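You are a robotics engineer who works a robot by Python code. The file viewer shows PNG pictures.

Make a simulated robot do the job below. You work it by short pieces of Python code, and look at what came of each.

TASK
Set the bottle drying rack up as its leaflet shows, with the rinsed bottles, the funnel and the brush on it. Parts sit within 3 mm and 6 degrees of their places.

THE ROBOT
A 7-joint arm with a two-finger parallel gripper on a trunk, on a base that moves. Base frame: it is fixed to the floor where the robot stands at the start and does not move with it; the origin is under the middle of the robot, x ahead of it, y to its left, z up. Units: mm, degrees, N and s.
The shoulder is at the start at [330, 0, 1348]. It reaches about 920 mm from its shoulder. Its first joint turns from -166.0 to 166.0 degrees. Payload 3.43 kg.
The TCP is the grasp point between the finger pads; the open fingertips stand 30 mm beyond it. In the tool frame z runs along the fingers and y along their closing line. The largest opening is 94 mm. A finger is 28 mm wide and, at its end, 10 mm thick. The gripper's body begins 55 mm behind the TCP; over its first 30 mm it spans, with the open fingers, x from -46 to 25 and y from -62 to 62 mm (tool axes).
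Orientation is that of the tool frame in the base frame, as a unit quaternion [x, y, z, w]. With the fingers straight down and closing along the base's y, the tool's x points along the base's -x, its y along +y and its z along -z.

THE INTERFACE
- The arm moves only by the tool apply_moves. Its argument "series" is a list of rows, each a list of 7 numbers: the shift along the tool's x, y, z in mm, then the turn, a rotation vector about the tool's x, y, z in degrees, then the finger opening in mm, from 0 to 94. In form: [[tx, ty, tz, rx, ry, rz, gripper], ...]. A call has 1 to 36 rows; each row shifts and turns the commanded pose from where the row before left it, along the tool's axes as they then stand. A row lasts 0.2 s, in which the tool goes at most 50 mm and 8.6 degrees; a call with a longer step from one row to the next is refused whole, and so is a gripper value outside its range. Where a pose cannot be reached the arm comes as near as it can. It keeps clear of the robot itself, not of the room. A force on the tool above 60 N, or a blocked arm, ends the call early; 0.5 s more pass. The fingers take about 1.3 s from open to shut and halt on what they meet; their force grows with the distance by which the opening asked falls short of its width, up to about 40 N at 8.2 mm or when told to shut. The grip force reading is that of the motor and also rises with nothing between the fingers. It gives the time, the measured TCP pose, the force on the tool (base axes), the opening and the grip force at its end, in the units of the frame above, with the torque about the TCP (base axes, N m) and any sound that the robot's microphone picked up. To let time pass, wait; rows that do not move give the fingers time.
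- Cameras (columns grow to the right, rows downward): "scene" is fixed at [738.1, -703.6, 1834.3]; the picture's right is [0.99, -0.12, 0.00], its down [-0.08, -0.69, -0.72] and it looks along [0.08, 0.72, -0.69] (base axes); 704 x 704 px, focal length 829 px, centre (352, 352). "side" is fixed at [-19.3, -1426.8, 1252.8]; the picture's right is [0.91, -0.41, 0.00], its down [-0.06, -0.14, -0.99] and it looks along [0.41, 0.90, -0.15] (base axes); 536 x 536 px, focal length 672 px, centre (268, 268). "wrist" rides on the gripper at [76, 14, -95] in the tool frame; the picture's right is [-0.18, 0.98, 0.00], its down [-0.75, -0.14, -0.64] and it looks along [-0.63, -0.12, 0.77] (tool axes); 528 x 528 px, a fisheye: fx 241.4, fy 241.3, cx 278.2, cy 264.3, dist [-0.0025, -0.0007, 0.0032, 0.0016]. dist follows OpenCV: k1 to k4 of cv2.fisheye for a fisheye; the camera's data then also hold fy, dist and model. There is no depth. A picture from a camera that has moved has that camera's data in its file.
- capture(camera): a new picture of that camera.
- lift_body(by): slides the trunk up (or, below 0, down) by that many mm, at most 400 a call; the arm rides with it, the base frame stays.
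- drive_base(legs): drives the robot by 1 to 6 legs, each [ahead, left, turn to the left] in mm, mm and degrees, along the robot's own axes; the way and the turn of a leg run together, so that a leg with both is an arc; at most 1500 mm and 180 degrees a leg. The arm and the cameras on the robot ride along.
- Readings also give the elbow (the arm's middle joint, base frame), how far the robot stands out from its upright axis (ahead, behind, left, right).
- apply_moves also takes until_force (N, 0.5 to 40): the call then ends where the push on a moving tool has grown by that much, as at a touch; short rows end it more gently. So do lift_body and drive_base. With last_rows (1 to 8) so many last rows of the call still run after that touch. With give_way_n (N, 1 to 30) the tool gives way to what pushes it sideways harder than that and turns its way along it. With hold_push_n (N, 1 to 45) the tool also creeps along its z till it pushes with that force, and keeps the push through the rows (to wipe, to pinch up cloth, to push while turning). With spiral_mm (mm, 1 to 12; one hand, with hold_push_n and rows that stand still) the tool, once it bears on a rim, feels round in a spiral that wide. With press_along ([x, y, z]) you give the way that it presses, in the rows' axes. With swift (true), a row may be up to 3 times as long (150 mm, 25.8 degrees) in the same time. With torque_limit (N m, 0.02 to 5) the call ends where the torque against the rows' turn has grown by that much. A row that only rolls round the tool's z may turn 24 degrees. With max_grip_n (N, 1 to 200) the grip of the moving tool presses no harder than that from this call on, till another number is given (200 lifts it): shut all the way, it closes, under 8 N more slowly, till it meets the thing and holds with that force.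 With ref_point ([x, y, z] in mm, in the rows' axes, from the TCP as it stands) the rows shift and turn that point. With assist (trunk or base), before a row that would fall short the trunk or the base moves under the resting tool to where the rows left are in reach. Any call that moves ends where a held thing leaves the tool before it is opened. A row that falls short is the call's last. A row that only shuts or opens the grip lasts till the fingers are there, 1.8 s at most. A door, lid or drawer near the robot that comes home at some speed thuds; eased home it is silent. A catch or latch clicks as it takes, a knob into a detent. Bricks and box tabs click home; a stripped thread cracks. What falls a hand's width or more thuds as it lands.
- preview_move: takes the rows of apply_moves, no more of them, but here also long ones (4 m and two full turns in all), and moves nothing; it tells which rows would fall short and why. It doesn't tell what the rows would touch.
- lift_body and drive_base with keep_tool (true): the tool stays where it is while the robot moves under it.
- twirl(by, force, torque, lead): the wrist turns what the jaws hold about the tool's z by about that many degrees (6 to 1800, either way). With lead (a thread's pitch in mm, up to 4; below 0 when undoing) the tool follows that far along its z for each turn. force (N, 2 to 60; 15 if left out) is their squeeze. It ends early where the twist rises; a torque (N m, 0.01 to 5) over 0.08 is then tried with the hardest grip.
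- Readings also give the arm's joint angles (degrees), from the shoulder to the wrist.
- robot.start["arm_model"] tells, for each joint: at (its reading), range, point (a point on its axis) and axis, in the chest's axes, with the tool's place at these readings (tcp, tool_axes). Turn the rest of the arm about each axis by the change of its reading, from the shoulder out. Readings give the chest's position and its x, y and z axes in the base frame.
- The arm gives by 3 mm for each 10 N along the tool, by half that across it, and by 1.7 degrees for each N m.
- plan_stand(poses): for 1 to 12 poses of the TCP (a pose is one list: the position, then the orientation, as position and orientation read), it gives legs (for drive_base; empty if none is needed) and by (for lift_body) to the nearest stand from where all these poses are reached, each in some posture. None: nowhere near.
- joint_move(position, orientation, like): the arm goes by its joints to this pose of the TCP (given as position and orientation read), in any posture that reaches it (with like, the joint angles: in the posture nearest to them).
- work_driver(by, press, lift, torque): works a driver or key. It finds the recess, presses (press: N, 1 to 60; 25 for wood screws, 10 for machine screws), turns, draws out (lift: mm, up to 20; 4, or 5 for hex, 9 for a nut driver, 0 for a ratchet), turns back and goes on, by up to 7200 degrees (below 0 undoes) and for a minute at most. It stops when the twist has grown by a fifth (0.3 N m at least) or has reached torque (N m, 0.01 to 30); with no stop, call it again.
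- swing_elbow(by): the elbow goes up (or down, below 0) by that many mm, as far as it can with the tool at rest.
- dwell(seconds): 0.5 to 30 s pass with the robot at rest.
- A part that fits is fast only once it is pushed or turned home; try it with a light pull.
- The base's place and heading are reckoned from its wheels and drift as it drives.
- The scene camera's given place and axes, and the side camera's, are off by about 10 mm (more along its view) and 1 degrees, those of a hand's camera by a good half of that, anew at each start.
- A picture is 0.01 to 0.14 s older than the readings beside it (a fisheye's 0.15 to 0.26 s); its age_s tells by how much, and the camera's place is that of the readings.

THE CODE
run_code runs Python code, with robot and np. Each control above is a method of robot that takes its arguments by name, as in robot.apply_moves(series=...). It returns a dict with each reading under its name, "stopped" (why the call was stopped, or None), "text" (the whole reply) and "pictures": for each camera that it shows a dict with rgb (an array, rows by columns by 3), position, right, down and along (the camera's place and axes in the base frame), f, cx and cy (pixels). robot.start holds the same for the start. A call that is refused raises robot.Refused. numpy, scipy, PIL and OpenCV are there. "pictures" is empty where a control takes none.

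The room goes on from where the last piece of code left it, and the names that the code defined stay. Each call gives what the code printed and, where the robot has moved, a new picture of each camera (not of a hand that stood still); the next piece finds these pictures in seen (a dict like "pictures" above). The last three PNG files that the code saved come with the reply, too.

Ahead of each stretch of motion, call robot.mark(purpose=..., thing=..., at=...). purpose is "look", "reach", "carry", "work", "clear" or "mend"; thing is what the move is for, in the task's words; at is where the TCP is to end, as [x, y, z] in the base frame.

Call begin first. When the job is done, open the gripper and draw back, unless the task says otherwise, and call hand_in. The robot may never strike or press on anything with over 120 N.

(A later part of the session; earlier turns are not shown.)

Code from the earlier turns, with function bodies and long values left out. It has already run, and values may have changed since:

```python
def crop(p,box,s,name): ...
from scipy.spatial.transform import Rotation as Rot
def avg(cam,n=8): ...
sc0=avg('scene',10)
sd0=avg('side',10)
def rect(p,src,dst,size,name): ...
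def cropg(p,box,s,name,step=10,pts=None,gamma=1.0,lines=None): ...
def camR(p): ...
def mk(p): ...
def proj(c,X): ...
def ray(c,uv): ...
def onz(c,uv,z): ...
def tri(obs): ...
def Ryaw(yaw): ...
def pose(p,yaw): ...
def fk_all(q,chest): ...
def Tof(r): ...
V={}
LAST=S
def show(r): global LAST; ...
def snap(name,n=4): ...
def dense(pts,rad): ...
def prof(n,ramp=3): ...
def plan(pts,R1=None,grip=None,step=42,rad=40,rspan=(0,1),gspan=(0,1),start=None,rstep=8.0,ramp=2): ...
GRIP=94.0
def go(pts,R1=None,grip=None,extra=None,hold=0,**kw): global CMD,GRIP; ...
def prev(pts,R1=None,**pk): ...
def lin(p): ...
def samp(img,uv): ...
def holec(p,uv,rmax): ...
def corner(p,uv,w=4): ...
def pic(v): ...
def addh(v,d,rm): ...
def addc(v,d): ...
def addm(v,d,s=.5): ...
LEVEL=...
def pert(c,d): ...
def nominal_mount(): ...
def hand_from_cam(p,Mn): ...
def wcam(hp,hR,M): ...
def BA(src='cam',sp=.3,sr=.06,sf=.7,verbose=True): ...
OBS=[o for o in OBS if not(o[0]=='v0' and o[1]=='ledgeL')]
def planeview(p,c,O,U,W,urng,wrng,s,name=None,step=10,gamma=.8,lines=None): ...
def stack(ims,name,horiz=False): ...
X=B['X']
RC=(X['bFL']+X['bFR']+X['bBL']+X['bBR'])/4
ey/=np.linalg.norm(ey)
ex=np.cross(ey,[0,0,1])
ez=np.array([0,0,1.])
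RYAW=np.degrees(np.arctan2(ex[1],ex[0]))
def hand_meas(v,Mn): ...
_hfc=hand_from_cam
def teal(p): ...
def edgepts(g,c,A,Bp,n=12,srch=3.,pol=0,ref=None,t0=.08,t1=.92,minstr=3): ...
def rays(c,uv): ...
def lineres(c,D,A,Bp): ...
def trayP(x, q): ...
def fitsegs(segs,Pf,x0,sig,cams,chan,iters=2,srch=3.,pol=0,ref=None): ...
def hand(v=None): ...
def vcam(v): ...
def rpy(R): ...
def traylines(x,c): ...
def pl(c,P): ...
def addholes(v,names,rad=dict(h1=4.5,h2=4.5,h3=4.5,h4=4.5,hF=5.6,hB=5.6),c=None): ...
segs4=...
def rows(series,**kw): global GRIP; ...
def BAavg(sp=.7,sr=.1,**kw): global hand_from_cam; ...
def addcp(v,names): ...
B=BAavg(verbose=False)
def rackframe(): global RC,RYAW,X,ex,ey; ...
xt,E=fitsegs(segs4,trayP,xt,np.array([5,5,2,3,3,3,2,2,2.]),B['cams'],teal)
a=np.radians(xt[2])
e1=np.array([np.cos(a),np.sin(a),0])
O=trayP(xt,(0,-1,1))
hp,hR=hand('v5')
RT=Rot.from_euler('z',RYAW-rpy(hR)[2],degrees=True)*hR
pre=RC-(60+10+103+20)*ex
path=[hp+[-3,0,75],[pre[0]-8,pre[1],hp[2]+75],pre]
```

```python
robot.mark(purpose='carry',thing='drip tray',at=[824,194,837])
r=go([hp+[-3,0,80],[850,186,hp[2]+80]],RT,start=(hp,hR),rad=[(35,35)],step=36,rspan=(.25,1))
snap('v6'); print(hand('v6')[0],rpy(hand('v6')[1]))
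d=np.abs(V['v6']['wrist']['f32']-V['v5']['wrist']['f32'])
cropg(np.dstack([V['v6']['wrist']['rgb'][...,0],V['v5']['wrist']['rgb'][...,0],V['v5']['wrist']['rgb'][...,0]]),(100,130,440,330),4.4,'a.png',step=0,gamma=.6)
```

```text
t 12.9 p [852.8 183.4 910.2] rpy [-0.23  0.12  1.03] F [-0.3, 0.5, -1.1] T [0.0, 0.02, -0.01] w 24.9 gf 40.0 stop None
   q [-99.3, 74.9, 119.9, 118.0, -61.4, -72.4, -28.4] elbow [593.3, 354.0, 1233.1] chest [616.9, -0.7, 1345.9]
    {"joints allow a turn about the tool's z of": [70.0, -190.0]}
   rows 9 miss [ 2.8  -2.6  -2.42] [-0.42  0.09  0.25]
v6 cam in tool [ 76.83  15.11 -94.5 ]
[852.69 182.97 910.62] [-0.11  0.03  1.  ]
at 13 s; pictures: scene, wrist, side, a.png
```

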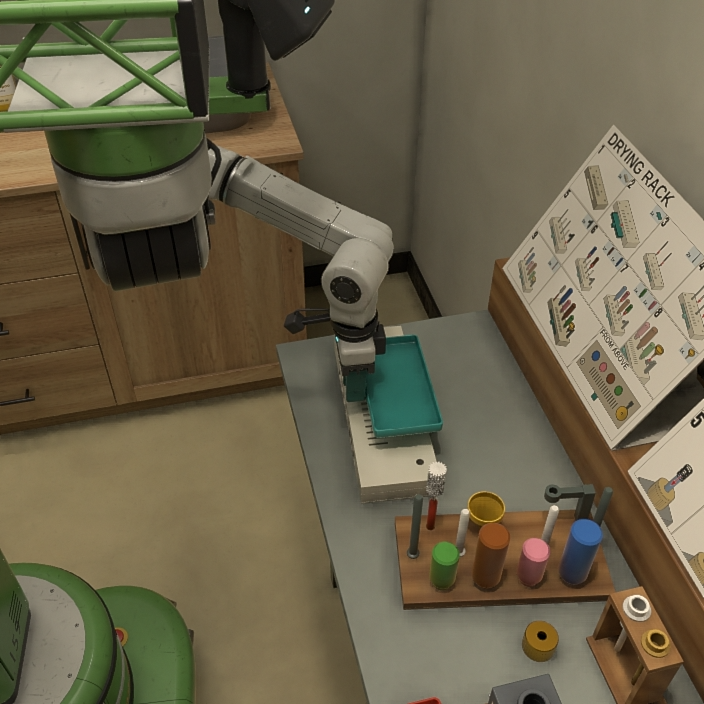

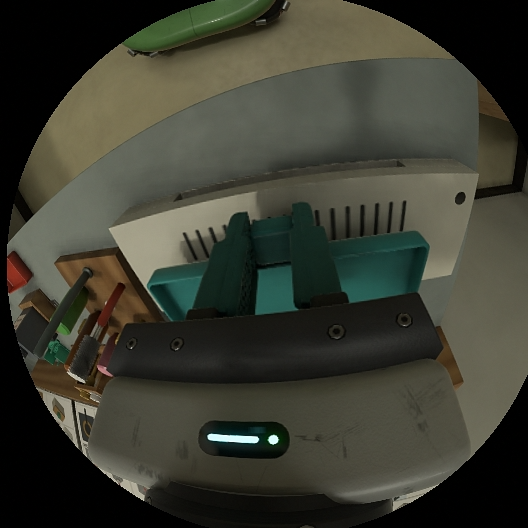

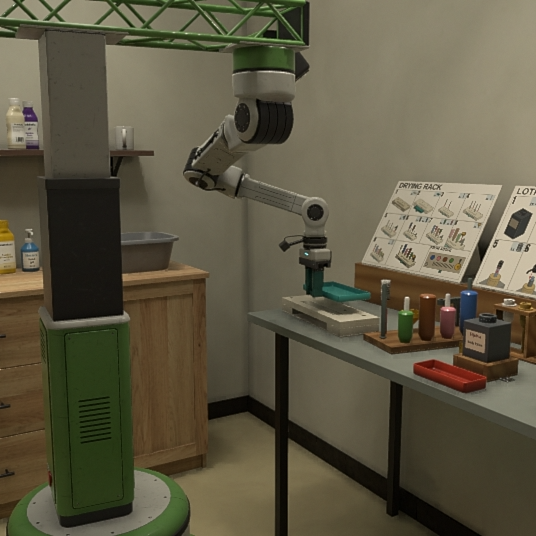

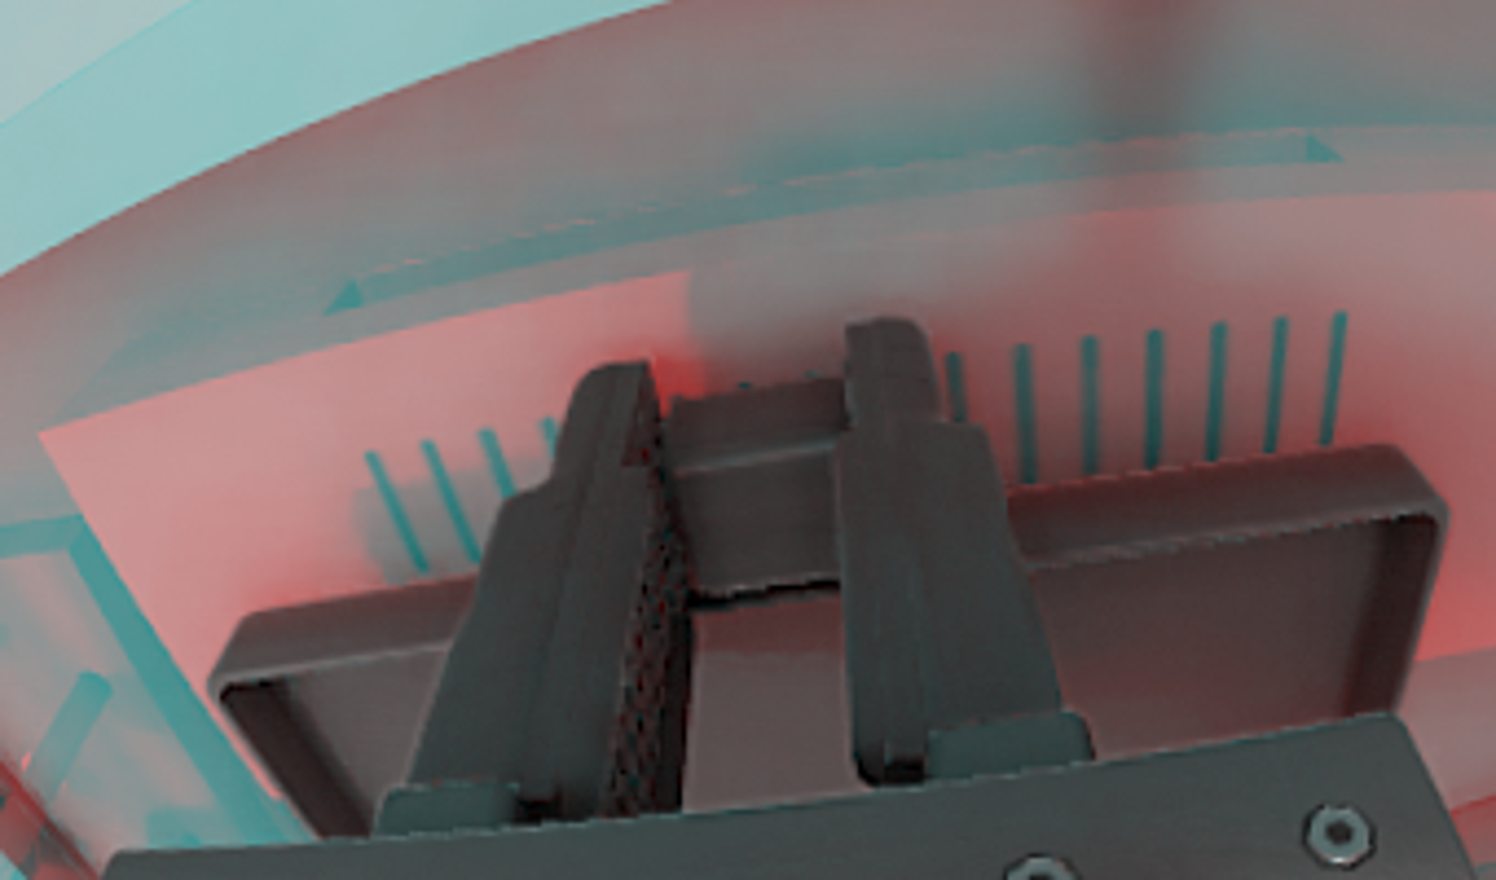

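```python
addholes('v6',['hB'],rad=dict(hB=6)); addcp('v6',['bFR','bFL','boardFL','tableFL'])
B=BAavg(verbose=False); rackframe()
for v in ('v5','v6'): print(v,hand(v)[0],rpy(hand(v)[1]),'tcp-',V[v]['p']-hand(v)[0],'cam-',_hfc(V[v]['wrist'],B['Mn'])[0]-hand(v)[0])
stack([planeview(pic('v6'),B['cams']['v6'],RC-60*ex,ey,-ez,r_,(-6,48),12,step=5,gamma=.6) for r_ in ((-180,-70),(70,180))],'a.png')
hp,hR=hand('v6'); zt=hand('v5')[0][2]-(RC[2]-41+16); print(zt)
planeview(pic('v6'),B['M'],(0,0,zt),(0,1,0),(-1,0,0),(-115,115),(-20,90),6.5,'b.png',step=5,gamma=.6)
```

```text
v6 hB off [ 0.03 -0.88] r 6.42 n 40 rms 0.15
v6 bFR corner off [-0.02  0.48]
v6 bFL corner off [ 0.19 -0.16]
v6 boardFL corner off [-0.77  1.02]
v6 tableFL corner off [-0.  0.]
cam cost 35.71827579512028 n 322 144 mount [-3.1   0.2  -0.4  -0.04 -0.04 -0.4 ] sd [0.44 0.27 0.57 0.08 0.14 0.1 ] [ 73.29  16.29 -94.32]
rack [903.24 195.26 840.16] 0.7957253369975988 {'hB': (-36.0, 152.1), 'h1': (22.0, 122.2), 'h2': (21.9, 62.0), 'h3': (21.8, 1.9), 'h4': (21.9, -58.2), 'hF': (34.9, -135.3), 'bFL': (-59.9, 170.4), 'bBL': (59.8, 170.4), 'bFR': (-60.0, -170.5), 'bBR': (60.1, -170.3)}
v5 [1026.24  168.41  832.58] [ 0.18  0.03 -2.81] tcp- [-0.34  0.19  1.02] cam- [-0.4  -0.36  0.49]
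v6 [852.54 183.27 910.53] [-0.08  0.05  0.97] tcp- [ 0.26  0.13 -0.33] cam- [ 0.06 -0.61  0.4 ]
17.42067713119002
at 13 s; pictures: a.png, b.png
```

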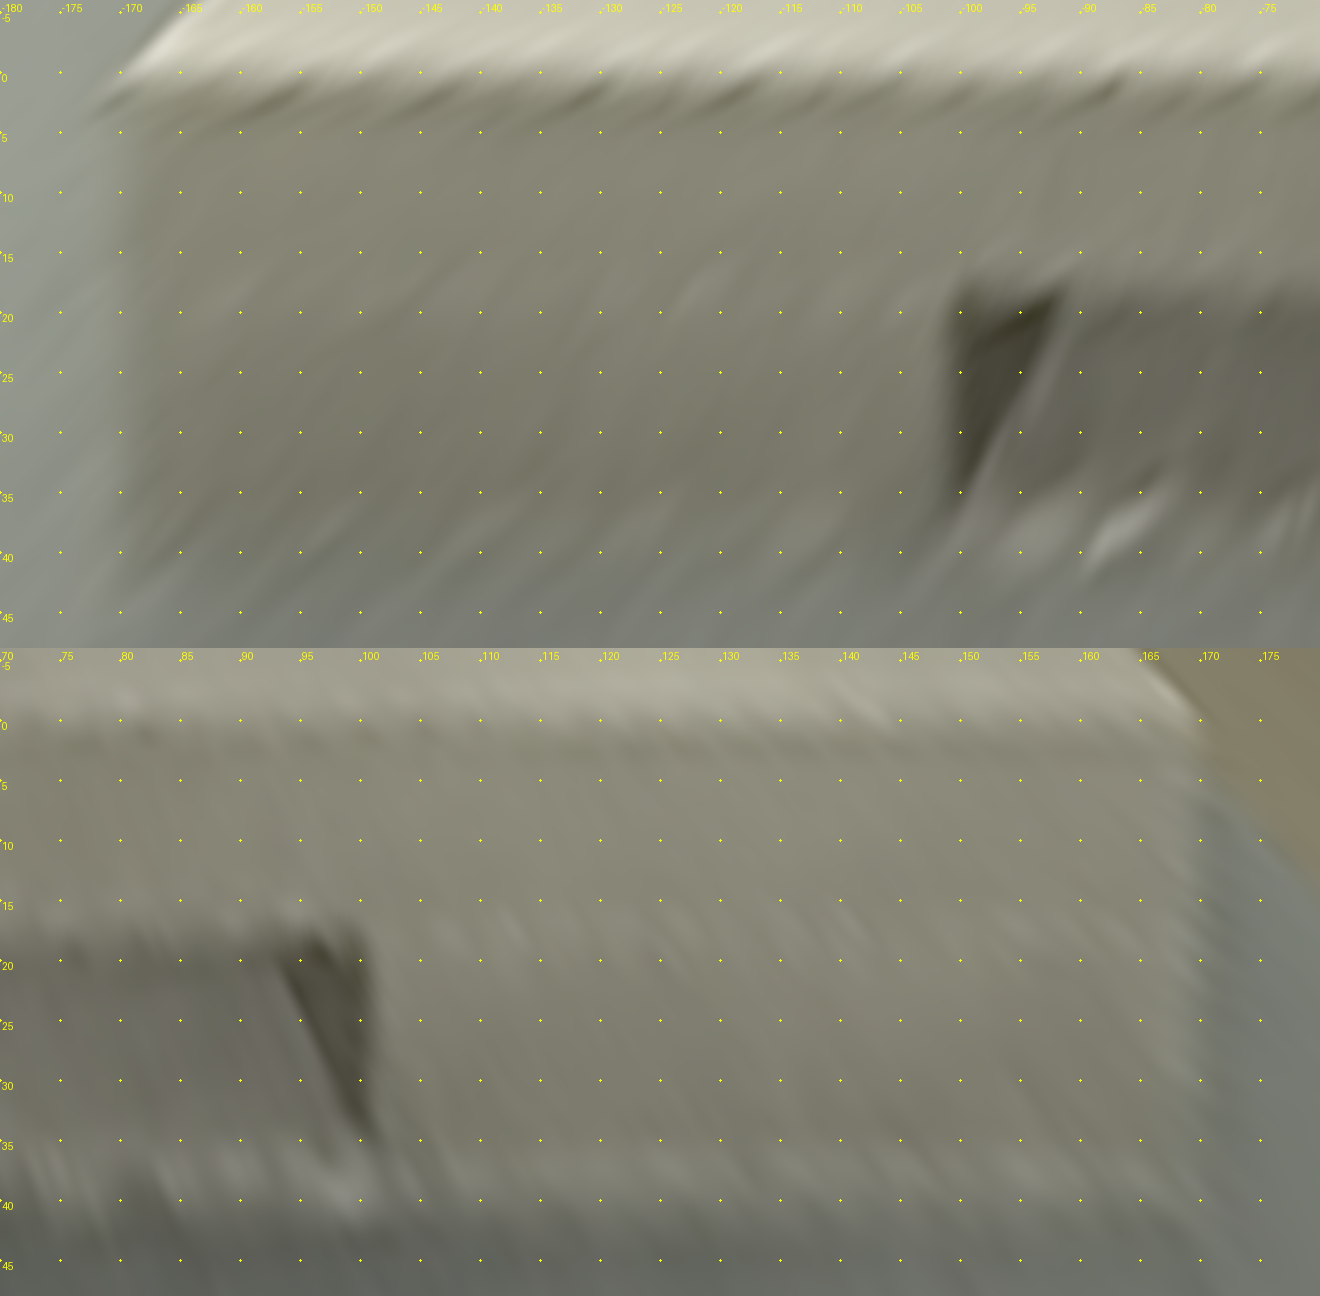

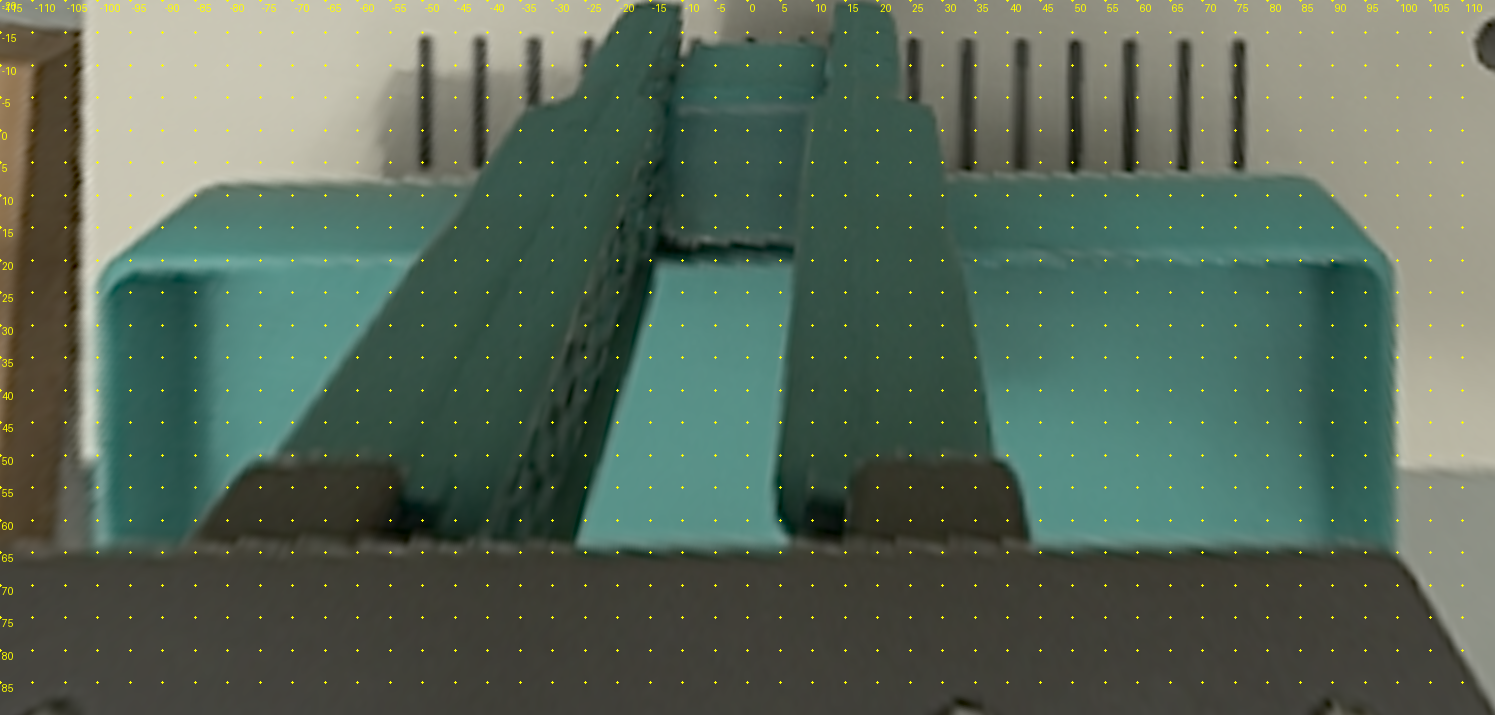

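```python
def Rrpy(r,p,y): return Rot.from_euler('xyz',[r,p,y],degrees=True)*Ryaw(0)
hp,hR=hand('v6')
pre=RC-(60+8+103+19.5)*ex; pre[2]=837.6; print(pre)
cmp_=np.array([0,-1.0,-0.5]); pp=pre+cmp_
path=[[pp[0]-18,pp[1],hp[2]],pp+[-18,0,0],pp]
r=go(path,Rrpy(.05,0,.5),start=(hp,hR),rad=[(35,35),(25,8)],step=28,ramp=3,rspan=(0,.6))
snap('v7'); print(hand('v7')[0],rpy(hand('v7')[1]))
cropg(V['v7']['scene'],(255,335,395,495),8,'a.png',gamma=.8)
cropg(V['v7']['side'],(235,270,365,350),11,'b.png',gamma=.7)
```

```text
[712.75 192.61 837.6 ]
t 15.6 p [710.4 194.4 836.1] rpy [ 0.11 -0.    0.46] F [-0.6, -0.4, -0.5] T [0.0, 0.05, -0.01] w 24.9 gf 40.0 stop None
   q [-119.0, 76.0, 138.6, 120.5, -48.0, -59.7, -20.3] elbow [469.0, 321.8, 1232.3] chest [616.8, -0.7, 1345.9]
    {"joints allow a turn about the tool's z of": [210.0, -190.0]}
   rows 12 miss [-2.35  2.79 -1.  ] [ 0.06  0.   -0.04]
v7 cam in tool [ 75.56  17.9  -96.37]
[710.91 195.26 837.41] [ 0.05 -0.06  0.51]
at 16 s; pictures: scene, wrist, side, a.png, b.png
```

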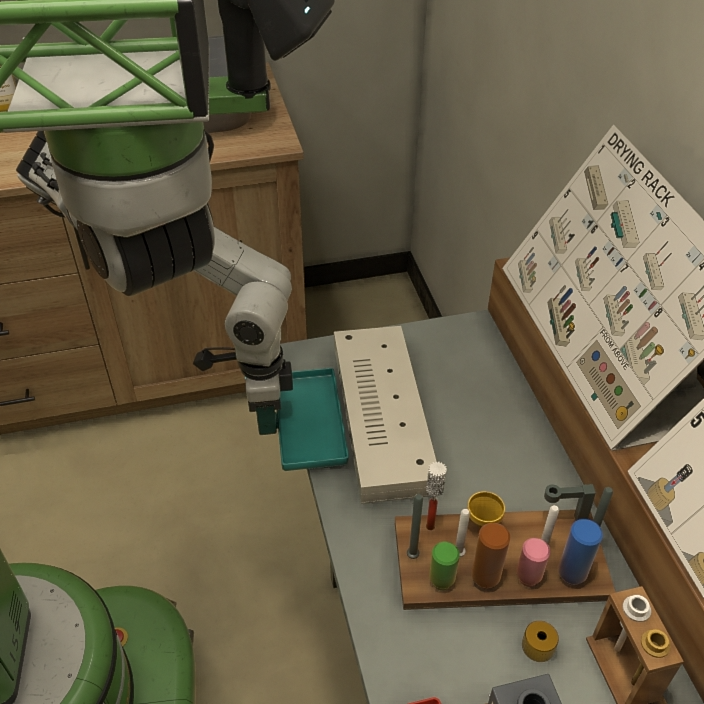

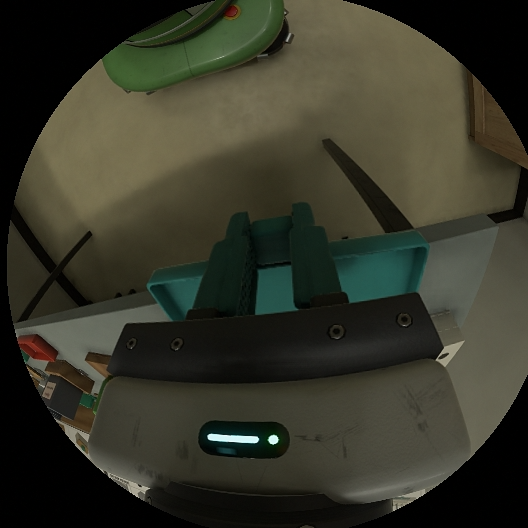

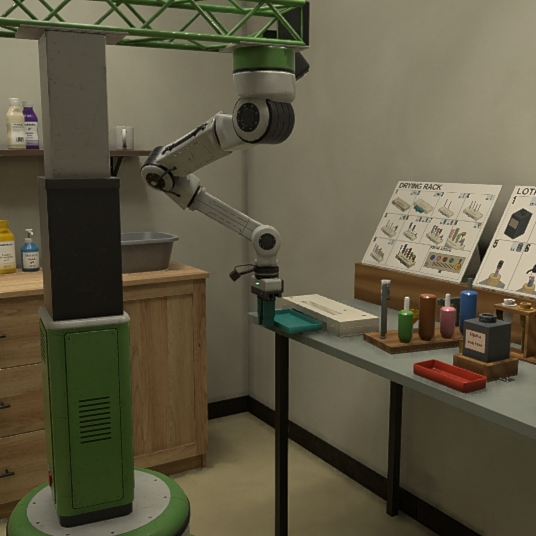

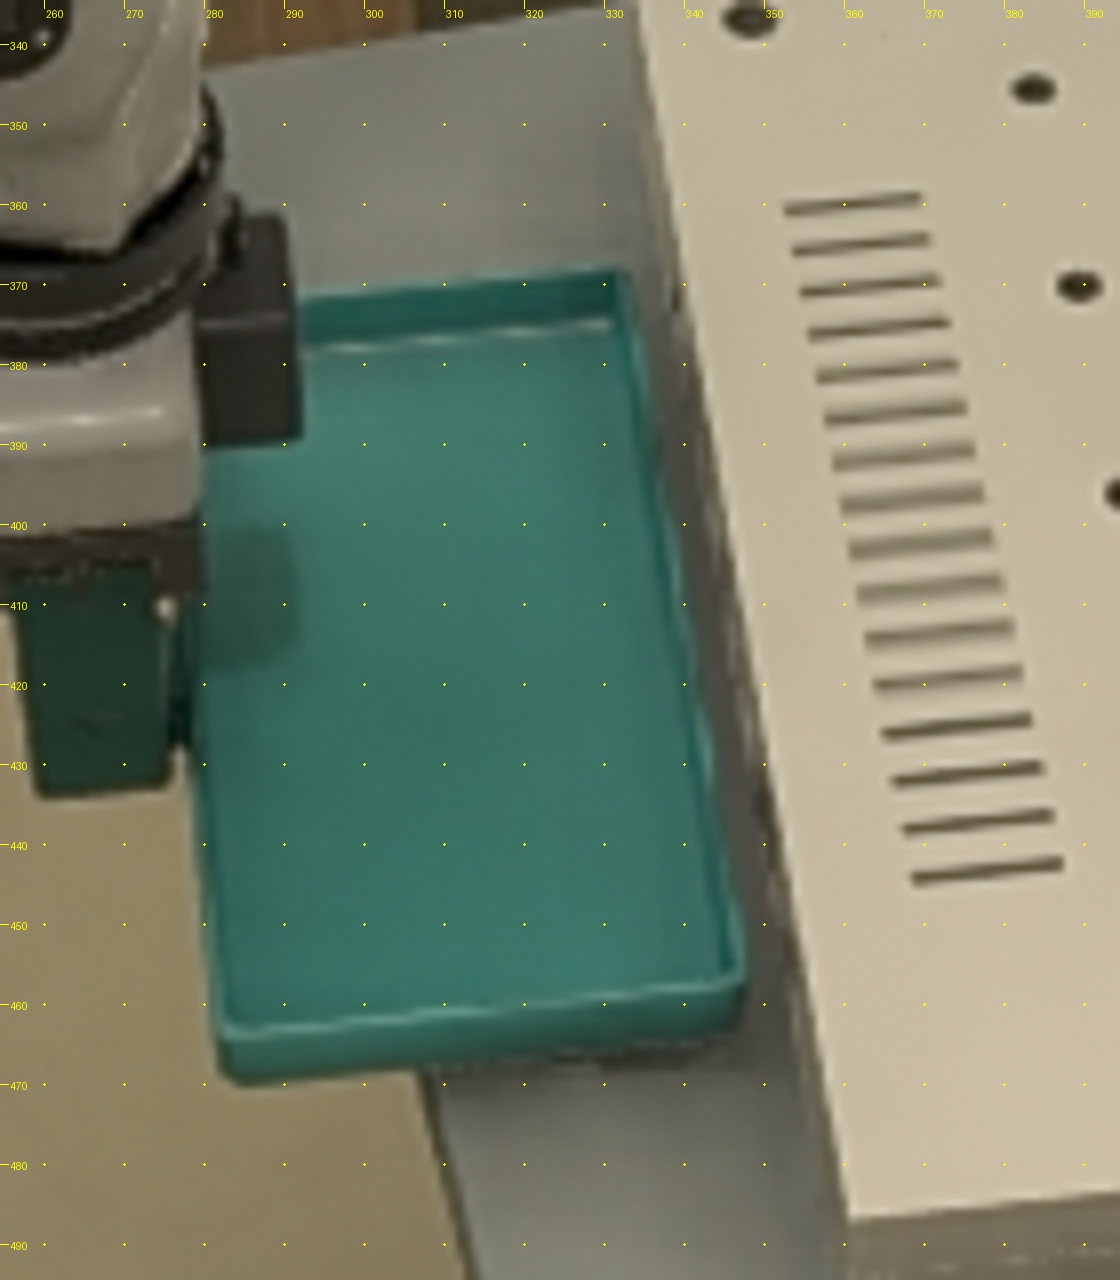

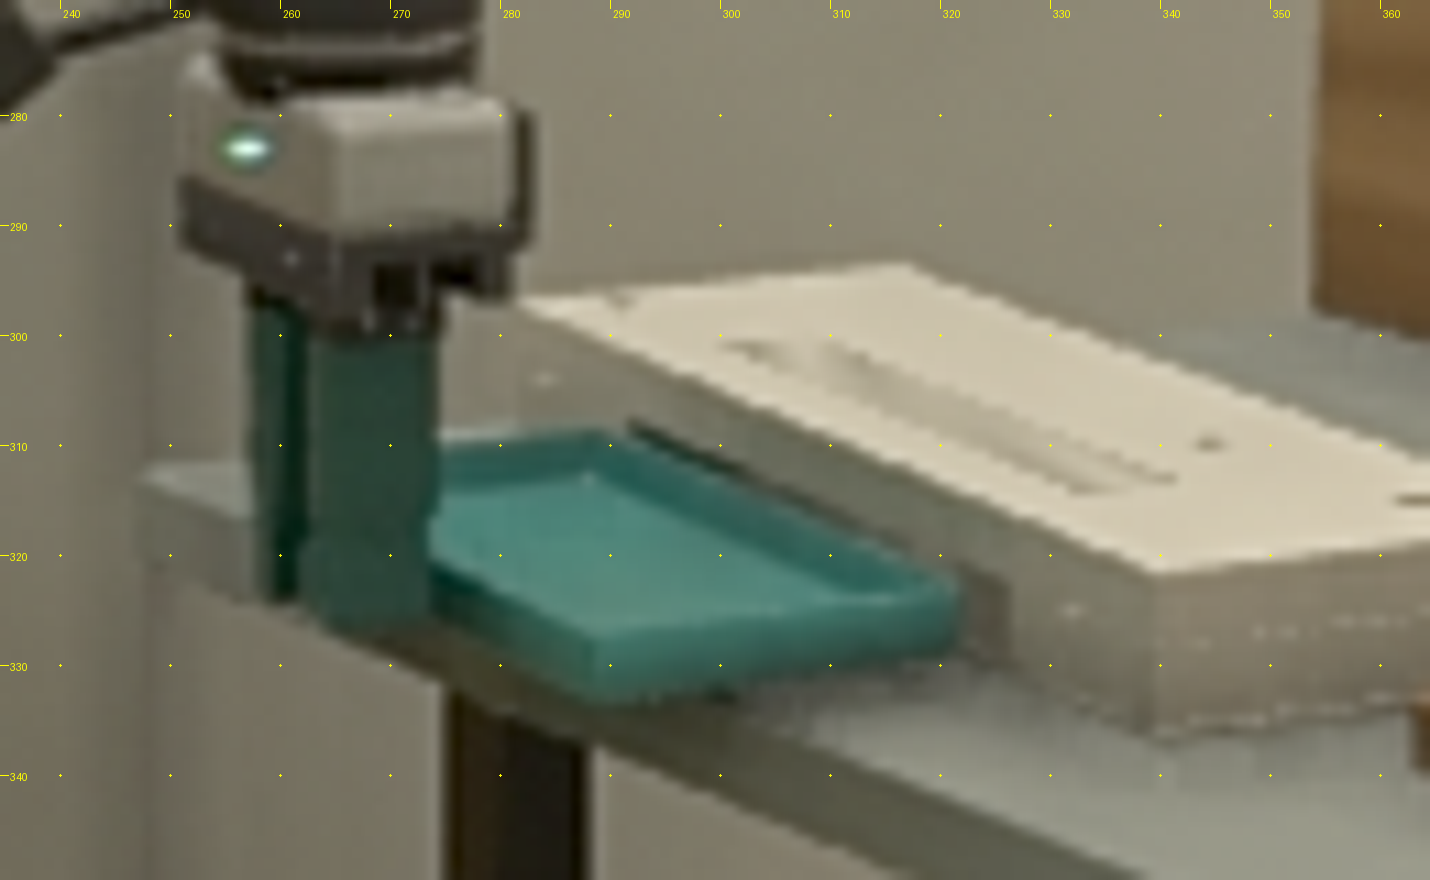

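```python
def pic(v):
    if v=='scene': return sc0
    if v=='side': return sd0
    if ':' in v: a,b=v.split(':'); return V[a][b]
    return V[v]['wrist']
class Cams:
    def __getitem__(s,v): return B['cams'][v.split(':')[1]] if ':' in v else vcam(v)
CAM=Cams()
def tray6(x,q):
    # rack frame: x=(gap of back edge, y, ztop below rack top, roll,pitch,yaw, W,D,H)
    R=Rot.from_euler('xyz',x[3:6],degrees=True); l=R.apply([(q[0]-1)*x[7],q[1]*x[6]/2,-(1-q[2])*x[8]])+[x[0],x[1],x[2]]
    return RC+l[0]*ex+l[1]*ey+l[2]*ez
def traysegs(v):
    return [(v+':scene',(1,-.9,1),(1,.9,1)),(v+':scene',(.4,1,1),(.93,1,1)),(v+':scene',(.07,-1,0),(.93,-1,0)),(v+':scene',(0,-.9,1),(0,-.35,1)),
    (v+':side',(.6,1,1),(.95,1,1)),(v+':side',(1,-.8,1),(1,.9,1)),(v+':side',(.07,-1,0),(.93,-1,0)),(v+':side',(0,-.9,0),(0,-.1,0))]
x0=np.array([-70,2,-20,0,0,0,199.5,103,16.])
for ch in (teal,lin):
    x6,E=fitsegs(traysegs('v7'),tray6,x0,np.array([5,5,5,.3,.3,1,.5,1,.5]),CAM,ch,srch=1.5)
addholes('v7',['hB'],rad=dict(hB=6.3))
c=vcam('v7')
cropg(pic('v7'),(400,200,528,400),6,'a.png',pts=[proj(c,X[n]) for n in ('bFL','tableFL','hB')]+[proj(c,X['bFL']-41*ez)],gamma=.7)
```

```text
[-69.     2.26 -19.61  -0.26   0.03   0.   198.89 104.06  15.61]
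[('v7:scene', 12, np.float64(-0.01), np.float64(0.16)), ('v7:scene', 12, np.float64(0.03), np.float64(0.09)), ('v7:scene', 12, np.float64(-0.09), np.float64(0.08)), ('v7:scene', 12, np.float64(-0.07), np.float64(0.06)), ('v7:side', 12, np.float64(0.11), np.float64(0.08)), ('v7:side', 12, np.float64(0.14), np.float64(0.24)), ('v7:side', 12, np.float64(0.28), np.float64(0.22)), ('v7:side', 12, np.float64(0.18), np.float64(0.28))]
[-68.88   0.57 -20.58  -0.09   0.38  -0.38 198.31 103.92  15.78]
[('v7:scene', 12, np.float64(-0.02), np.float64(0.27)), ('v7:scene', 12, np.float64(0.05), np.float64(0.13)), ('v7:scene', 6, np.float64(-0.26), np.float64(0.58)), ('v7:scene', 12, np.float64(-0.07), np.float64(0.14)), ('v7:side', 12, np.float64(0.07), np.float64(0.07)), ('v7:side', 8, np.float64(0.22), np.float64(0.46)), ('v7:side', 10, np.float64(0.51), np.float64(0.44)), ('v7:side', 12, np.float64(0.3), np.float64(0.35))]
v7 hB off [1.64 1.73] r 6.30 n 40 rms 0.35
at 16 s; pictures: a.png
```

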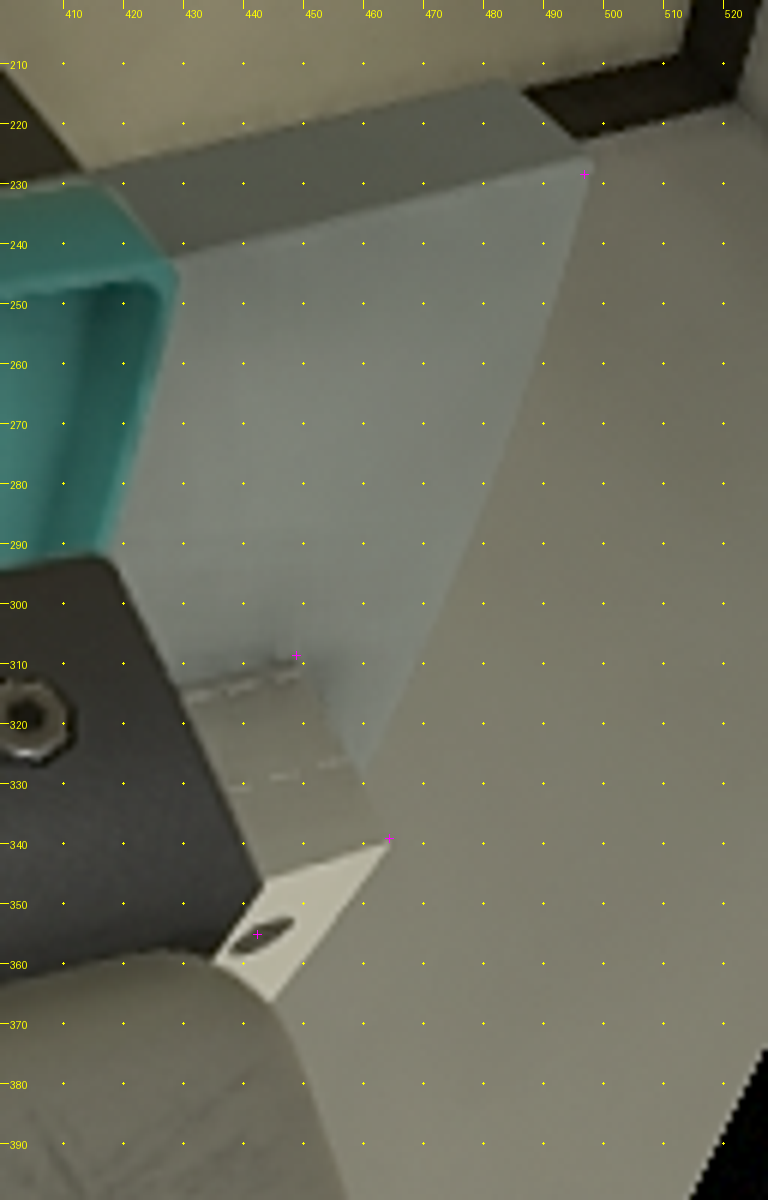

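```python
def wrow(d,rv=(0,0,0),g=None,R=None):
    R=R or Tof(LAST)[1]
    return list(R.inv().apply(d))+list(R.inv().apply(rv))+[GRIP if g is None else g]
r=rows([wrow(5.5*ex-1.9*ey+.3*ez)])
snap('v8'); hp,hR=hand('v8'); print(hp,rpy(hR),(hp-RC)@ex,(hp-RC)@ey)
x0[0]=-64;x0[1]=0
for ch in (teal,lin):
    x6,E=fitsegs(traysegs('v8'),tray6,x0,np.array([5,5,5,.3,.3,1,.5,1,.5]),CAM,ch,srch=1.5)
addholes('v8',['hB'],rad=dict(hB=6.3))
```

```text
t 16.1 p [716.6 191.8 837.3] rpy [ 0.11 -0.12  0.46] F [1.2, 0.9, -1.3] T [-0.03, 0.09, 0.0] w 24.9 gf 40.0 stop None
   q [-118.4, 75.5, 138.1, 120.7, -47.9, -60.5, -20.9] elbow [472.5, 316.4, 1225.8] chest [616.8, -0.7, 1345.9]
    {"joints allow a turn about the tool's z of": [210.0, -190.0]}
v8 cam in tool [ 76.19  15.5  -96.02]
[716.69 191.52 838.34] [ 0.07 -0.1   0.52] -186.5767061766774 -1.1491737527572976
[-63.36  -0.37 -19.24  -0.08   0.1   -0.11 198.9  104.33  15.11]
[('v8:scene', 12, np.float64(0.02), np.float64(0.2)), ('v8:scene', 12, np.float64(0.04), np.float64(0.09)), ('v8:scene', 12, np.float64(-0.1), np.float64(0.15)), ('v8:scene', 12, np.float64(-0.08), np.float64(0.1)), ('v8:side', 12, np.float64(0.06), np.float64(0.06)), ('v8:side', 12, np.float64(0.06), np.float64(0.24)), ('v8:side', 12, np.float64(0.3), np.float64(0.27)), ('v8:side', 12, np.float64(0.21), np.float64(0.25))]
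[-63.28  -2.89 -19.31  -0.12   0.12  -0.99 198.75 103.68  15.45]
[('v8:scene', 6, np.float64(-0.08), np.float64(0.39)), ('v8:scene', 12, np.float64(0.05), np.float64(0.17)), ('v8:scene', 4, np.float64(-0.32), np.float64(0.21)), ('v8:scene', 12, np.float64(-0.08), np.float64(0.19)), ('v8:side', 12, np.float64(0.1), np.float64(0.11)), ('v8:side', 10, np.float64(0.33), np.float64(0.58)), ('v8:side', 7, np.float64(0.5), np.float64(0.38)), ('v8:side', 12, np.float64(0.18), np.float64(0.18))]
v8 hB off [ 3.01 -0.32] r 6.36 n 40 rms 0.26
at 16 s; pictures: scene, wrist, side
```

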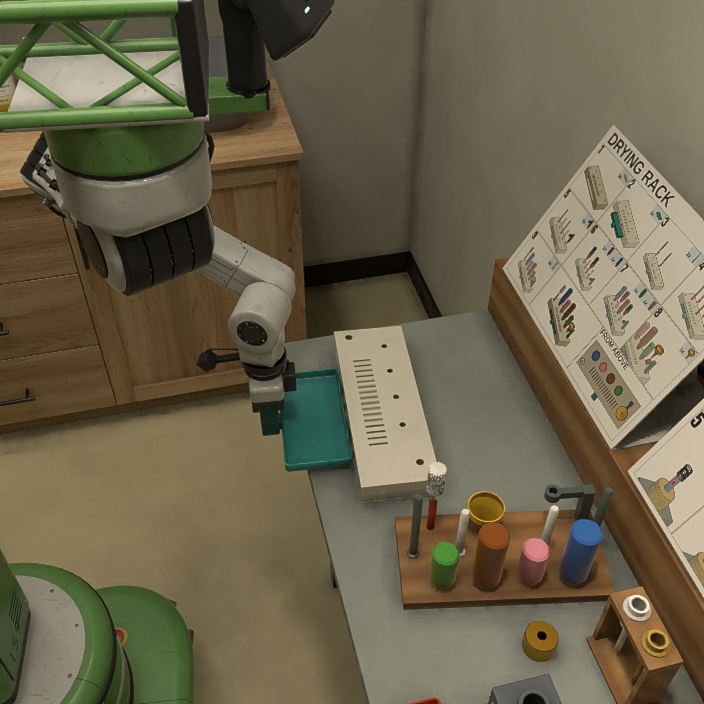

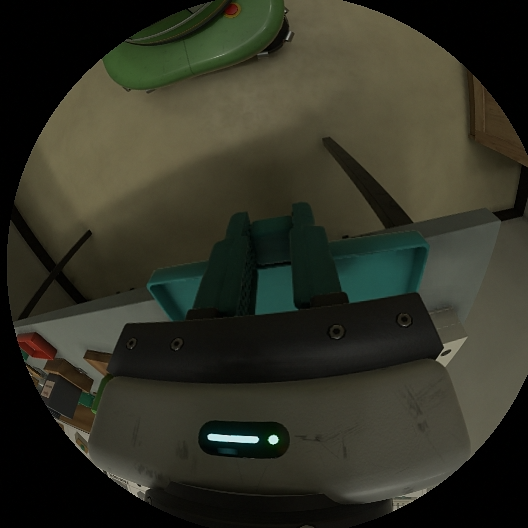

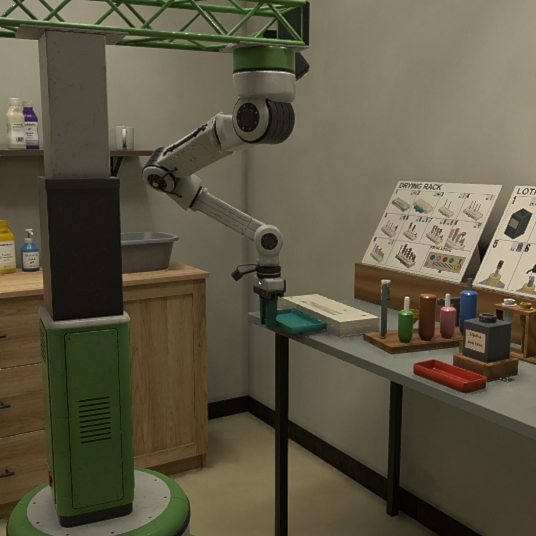

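```python
robot.mark(purpose='work',thing='drip tray into the rack',at=[824,194,837])
ser=[wrow(3*ex+.6*ey-.4*ez,R=hR)]+[wrow(4*ex,R=hR)]*2+[wrow(5*ex,R=hR)]*18
r=rows(ser,until_force=4)
snap('v9'); hp,hR=hand('v9'); print(hp,rpy(hR),(hp-RC)@ex,(hp-RC)@ey)
addholes('v9',['hB'],rad=dict(hB=6.3))
cropg(pic('v9'),(60,170,500,330),3.5,'a.png',step=0,gamma=.7)
```

```text
t 17.2 p [719.5 192.5 838.8] rpy [ 0.23 -0.    0.57] F [-0.2, -0.4, -1.4] T [0.04, 0.09, 0.04] w 24.9 gf 40.0 stop stopped in row 3: the force on the tool changed by as much as was asked; the commanded pose now lies on the row's line, as far along as the tool got
   q [-117.9, 75.3, 137.6, 120.4, -48.3, -60.9, -21.0] elbow [475.3, 322.0, 1228.0] chest [616.9, -0.7, 1345.9]
    {"joints allow a turn about the tool's z of": [210.0, -190.0], 'stopped in row 3': "the force on the tool changed by as much as was asked; the commanded pose now lies on the row's line, as far along as the tool got"}
v9 cam in tool [ 75.64  16.14 -95.64]
[719.81 192.44 839.62] [0.18 0.04 0.57] -183.44632801507882 -0.2696872894222324
v9 hB off [2.   1.69] r 6.25 n 40 rms 0.30
at 17 s; pictures: scene, wrist, side, a.png
```

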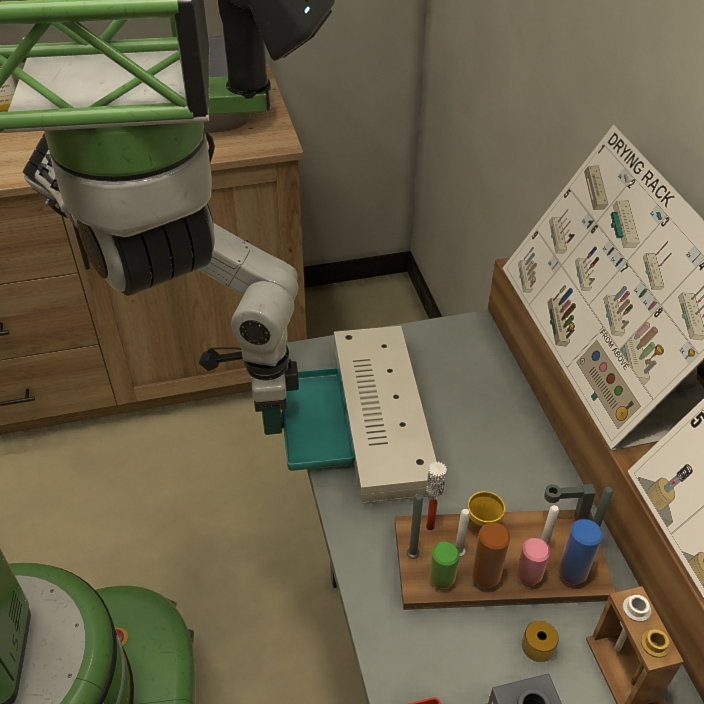

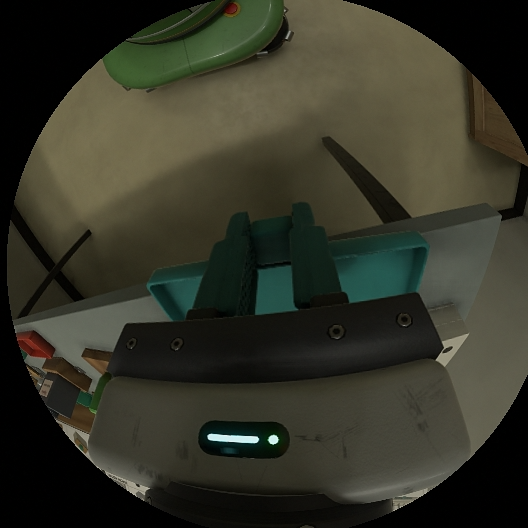

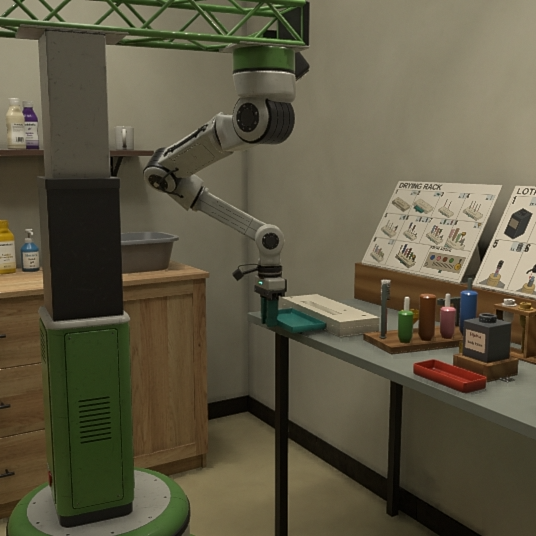

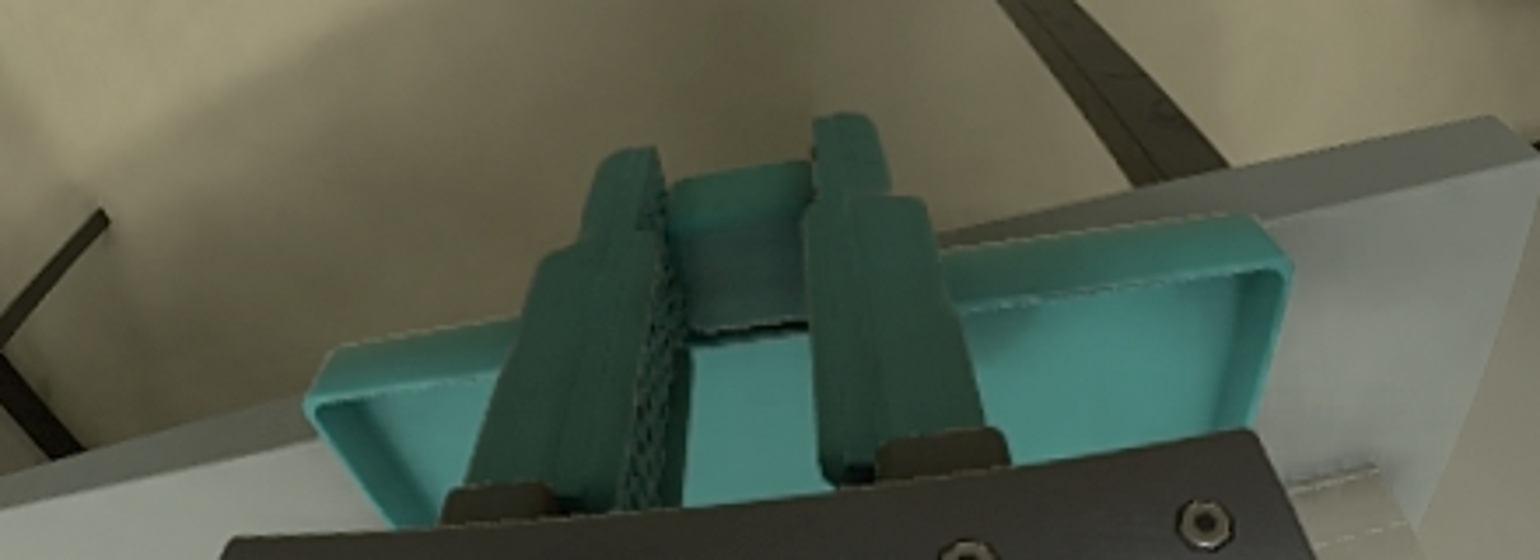

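```python
x0[0]=-61
x6,E=fitsegs(traysegs('v9'),tray6,x0,np.array([5,5,5,.3,.3,1,.5,1,.5]),CAM,teal,srch=1.5)
ims=[]
for v in ('v7','v9'):
    ims.append(planeview(pic(v+':side'),CAM[v+':side'],RC-60*ex-99.7*ey,ex,-ez,(-125,25),(8,48),9,step=5,gamma=.6))
    ims.append(planeview(pic(v+':side'),CAM[v+':side'],RC-60*ex,-ey,-ez,(-110,110),(8,40),6.1,step=10,gamma=.6))
stack(ims,'a.png')
for v in ('v0','v9'):
    print([holec(pic(v+':scene'),uv,4.5)[0] for uv in ((348.2,336.7),(402,423.8),(419.4,461.3))])
```

```text
[-59.63   0.71 -18.94  -0.1    0.22  -0.07 199.26 104.75  15.2 ]
[('v9:scene', 12, np.float64(0.03), np.float64(0.07)), ('v9:scene', 12, np.float64(0.02), np.float64(0.11)), ('v9:scene', 12, np.float64(-0.06), np.float64(0.1)), ('v9:scene', 12, np.float64(-0.08), np.float64(0.09)), ('v9:side', 12, np.float64(0.02), np.float64(0.08)), ('v9:side', 12, np.float64(-0.03), np.float64(0.12)), ('v9:side', 12, np.float64(0.23), np.float64(0.24)), ('v9:side', 12, np.float64(0.22), np.float64(0.17))]
[array([348.33, 336.98]), array([402.13, 424.06]), array([419.52, 461.54])]
[array([348.33, 336.98]), array([402.13, 424.07]), array([419.51, 461.54])]
at 17 s; pictures: a.png
```

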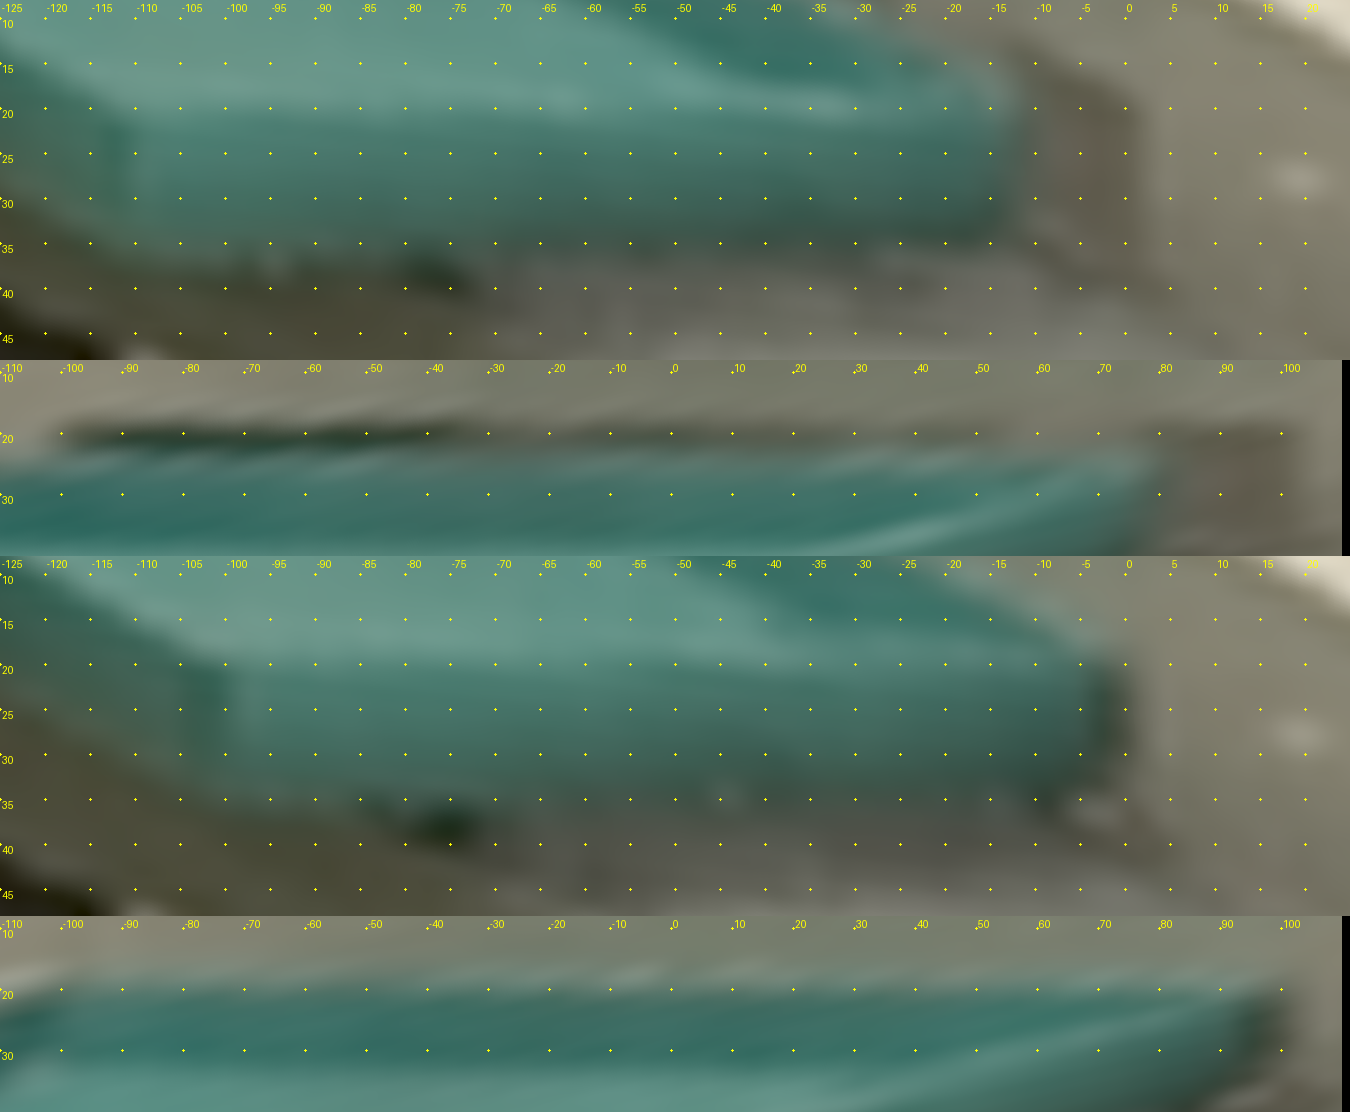

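```python
ser=[wrow(-.5*ex-.2*ey-2.2*ez,R=hR),wrow(1*ex,R=hR)]+[wrow(3.5*ex,R=hR)]*2+[wrow(5*ex,R=hR)]*18
r=rows(ser,until_force=4)
snap('v10'); hp,hR=hand('v10'); print(hp,rpy(hR),(hp-RC)@ex,(hp-RC)@ey)
addholes('v10',['hB'],rad=dict(hB=6.3))
cropg(pic('v10'),(60,170,500,330),3.5,'a.png',step=0,gamma=.7)
```

```text
t 21.3 p [790.1 194.  836.3] rpy [ 0.11 -0.23  0.57] F [0.3, -0.5, 1.3] T [0.0, -0.05, 0.05] w 24.9 gf 39.6 stop stopped in row 18: the force on the tool changed by as much as was asked; the commanded pose now lies on the row's line, as far along as the tool got
   q [-109.1, 70.6, 130.6, 114.7, -51.9, -65.0, -22.2] elbow [533.3, 334.9, 1201.7] chest [616.8, -0.8, 1345.9]
    {"joints allow a turn about the tool's z of": [80.0, -200.0], 'stopped in row 18': "the force on the tool changed by as much as was asked; the commanded pose now lies on the row's line, as far along as the tool got"}
v10 cam in tool [ 76.57  15.46 -94.08]
[790.07 193.62 836.44] [ 0.12 -0.28  0.52] -113.17267503560961 -0.06260426273090156
v10 hB off [0.27 0.64] r 6.41 n 40 rms 0.19
at 21 s; pictures: scene, wrist, side, a.png
```

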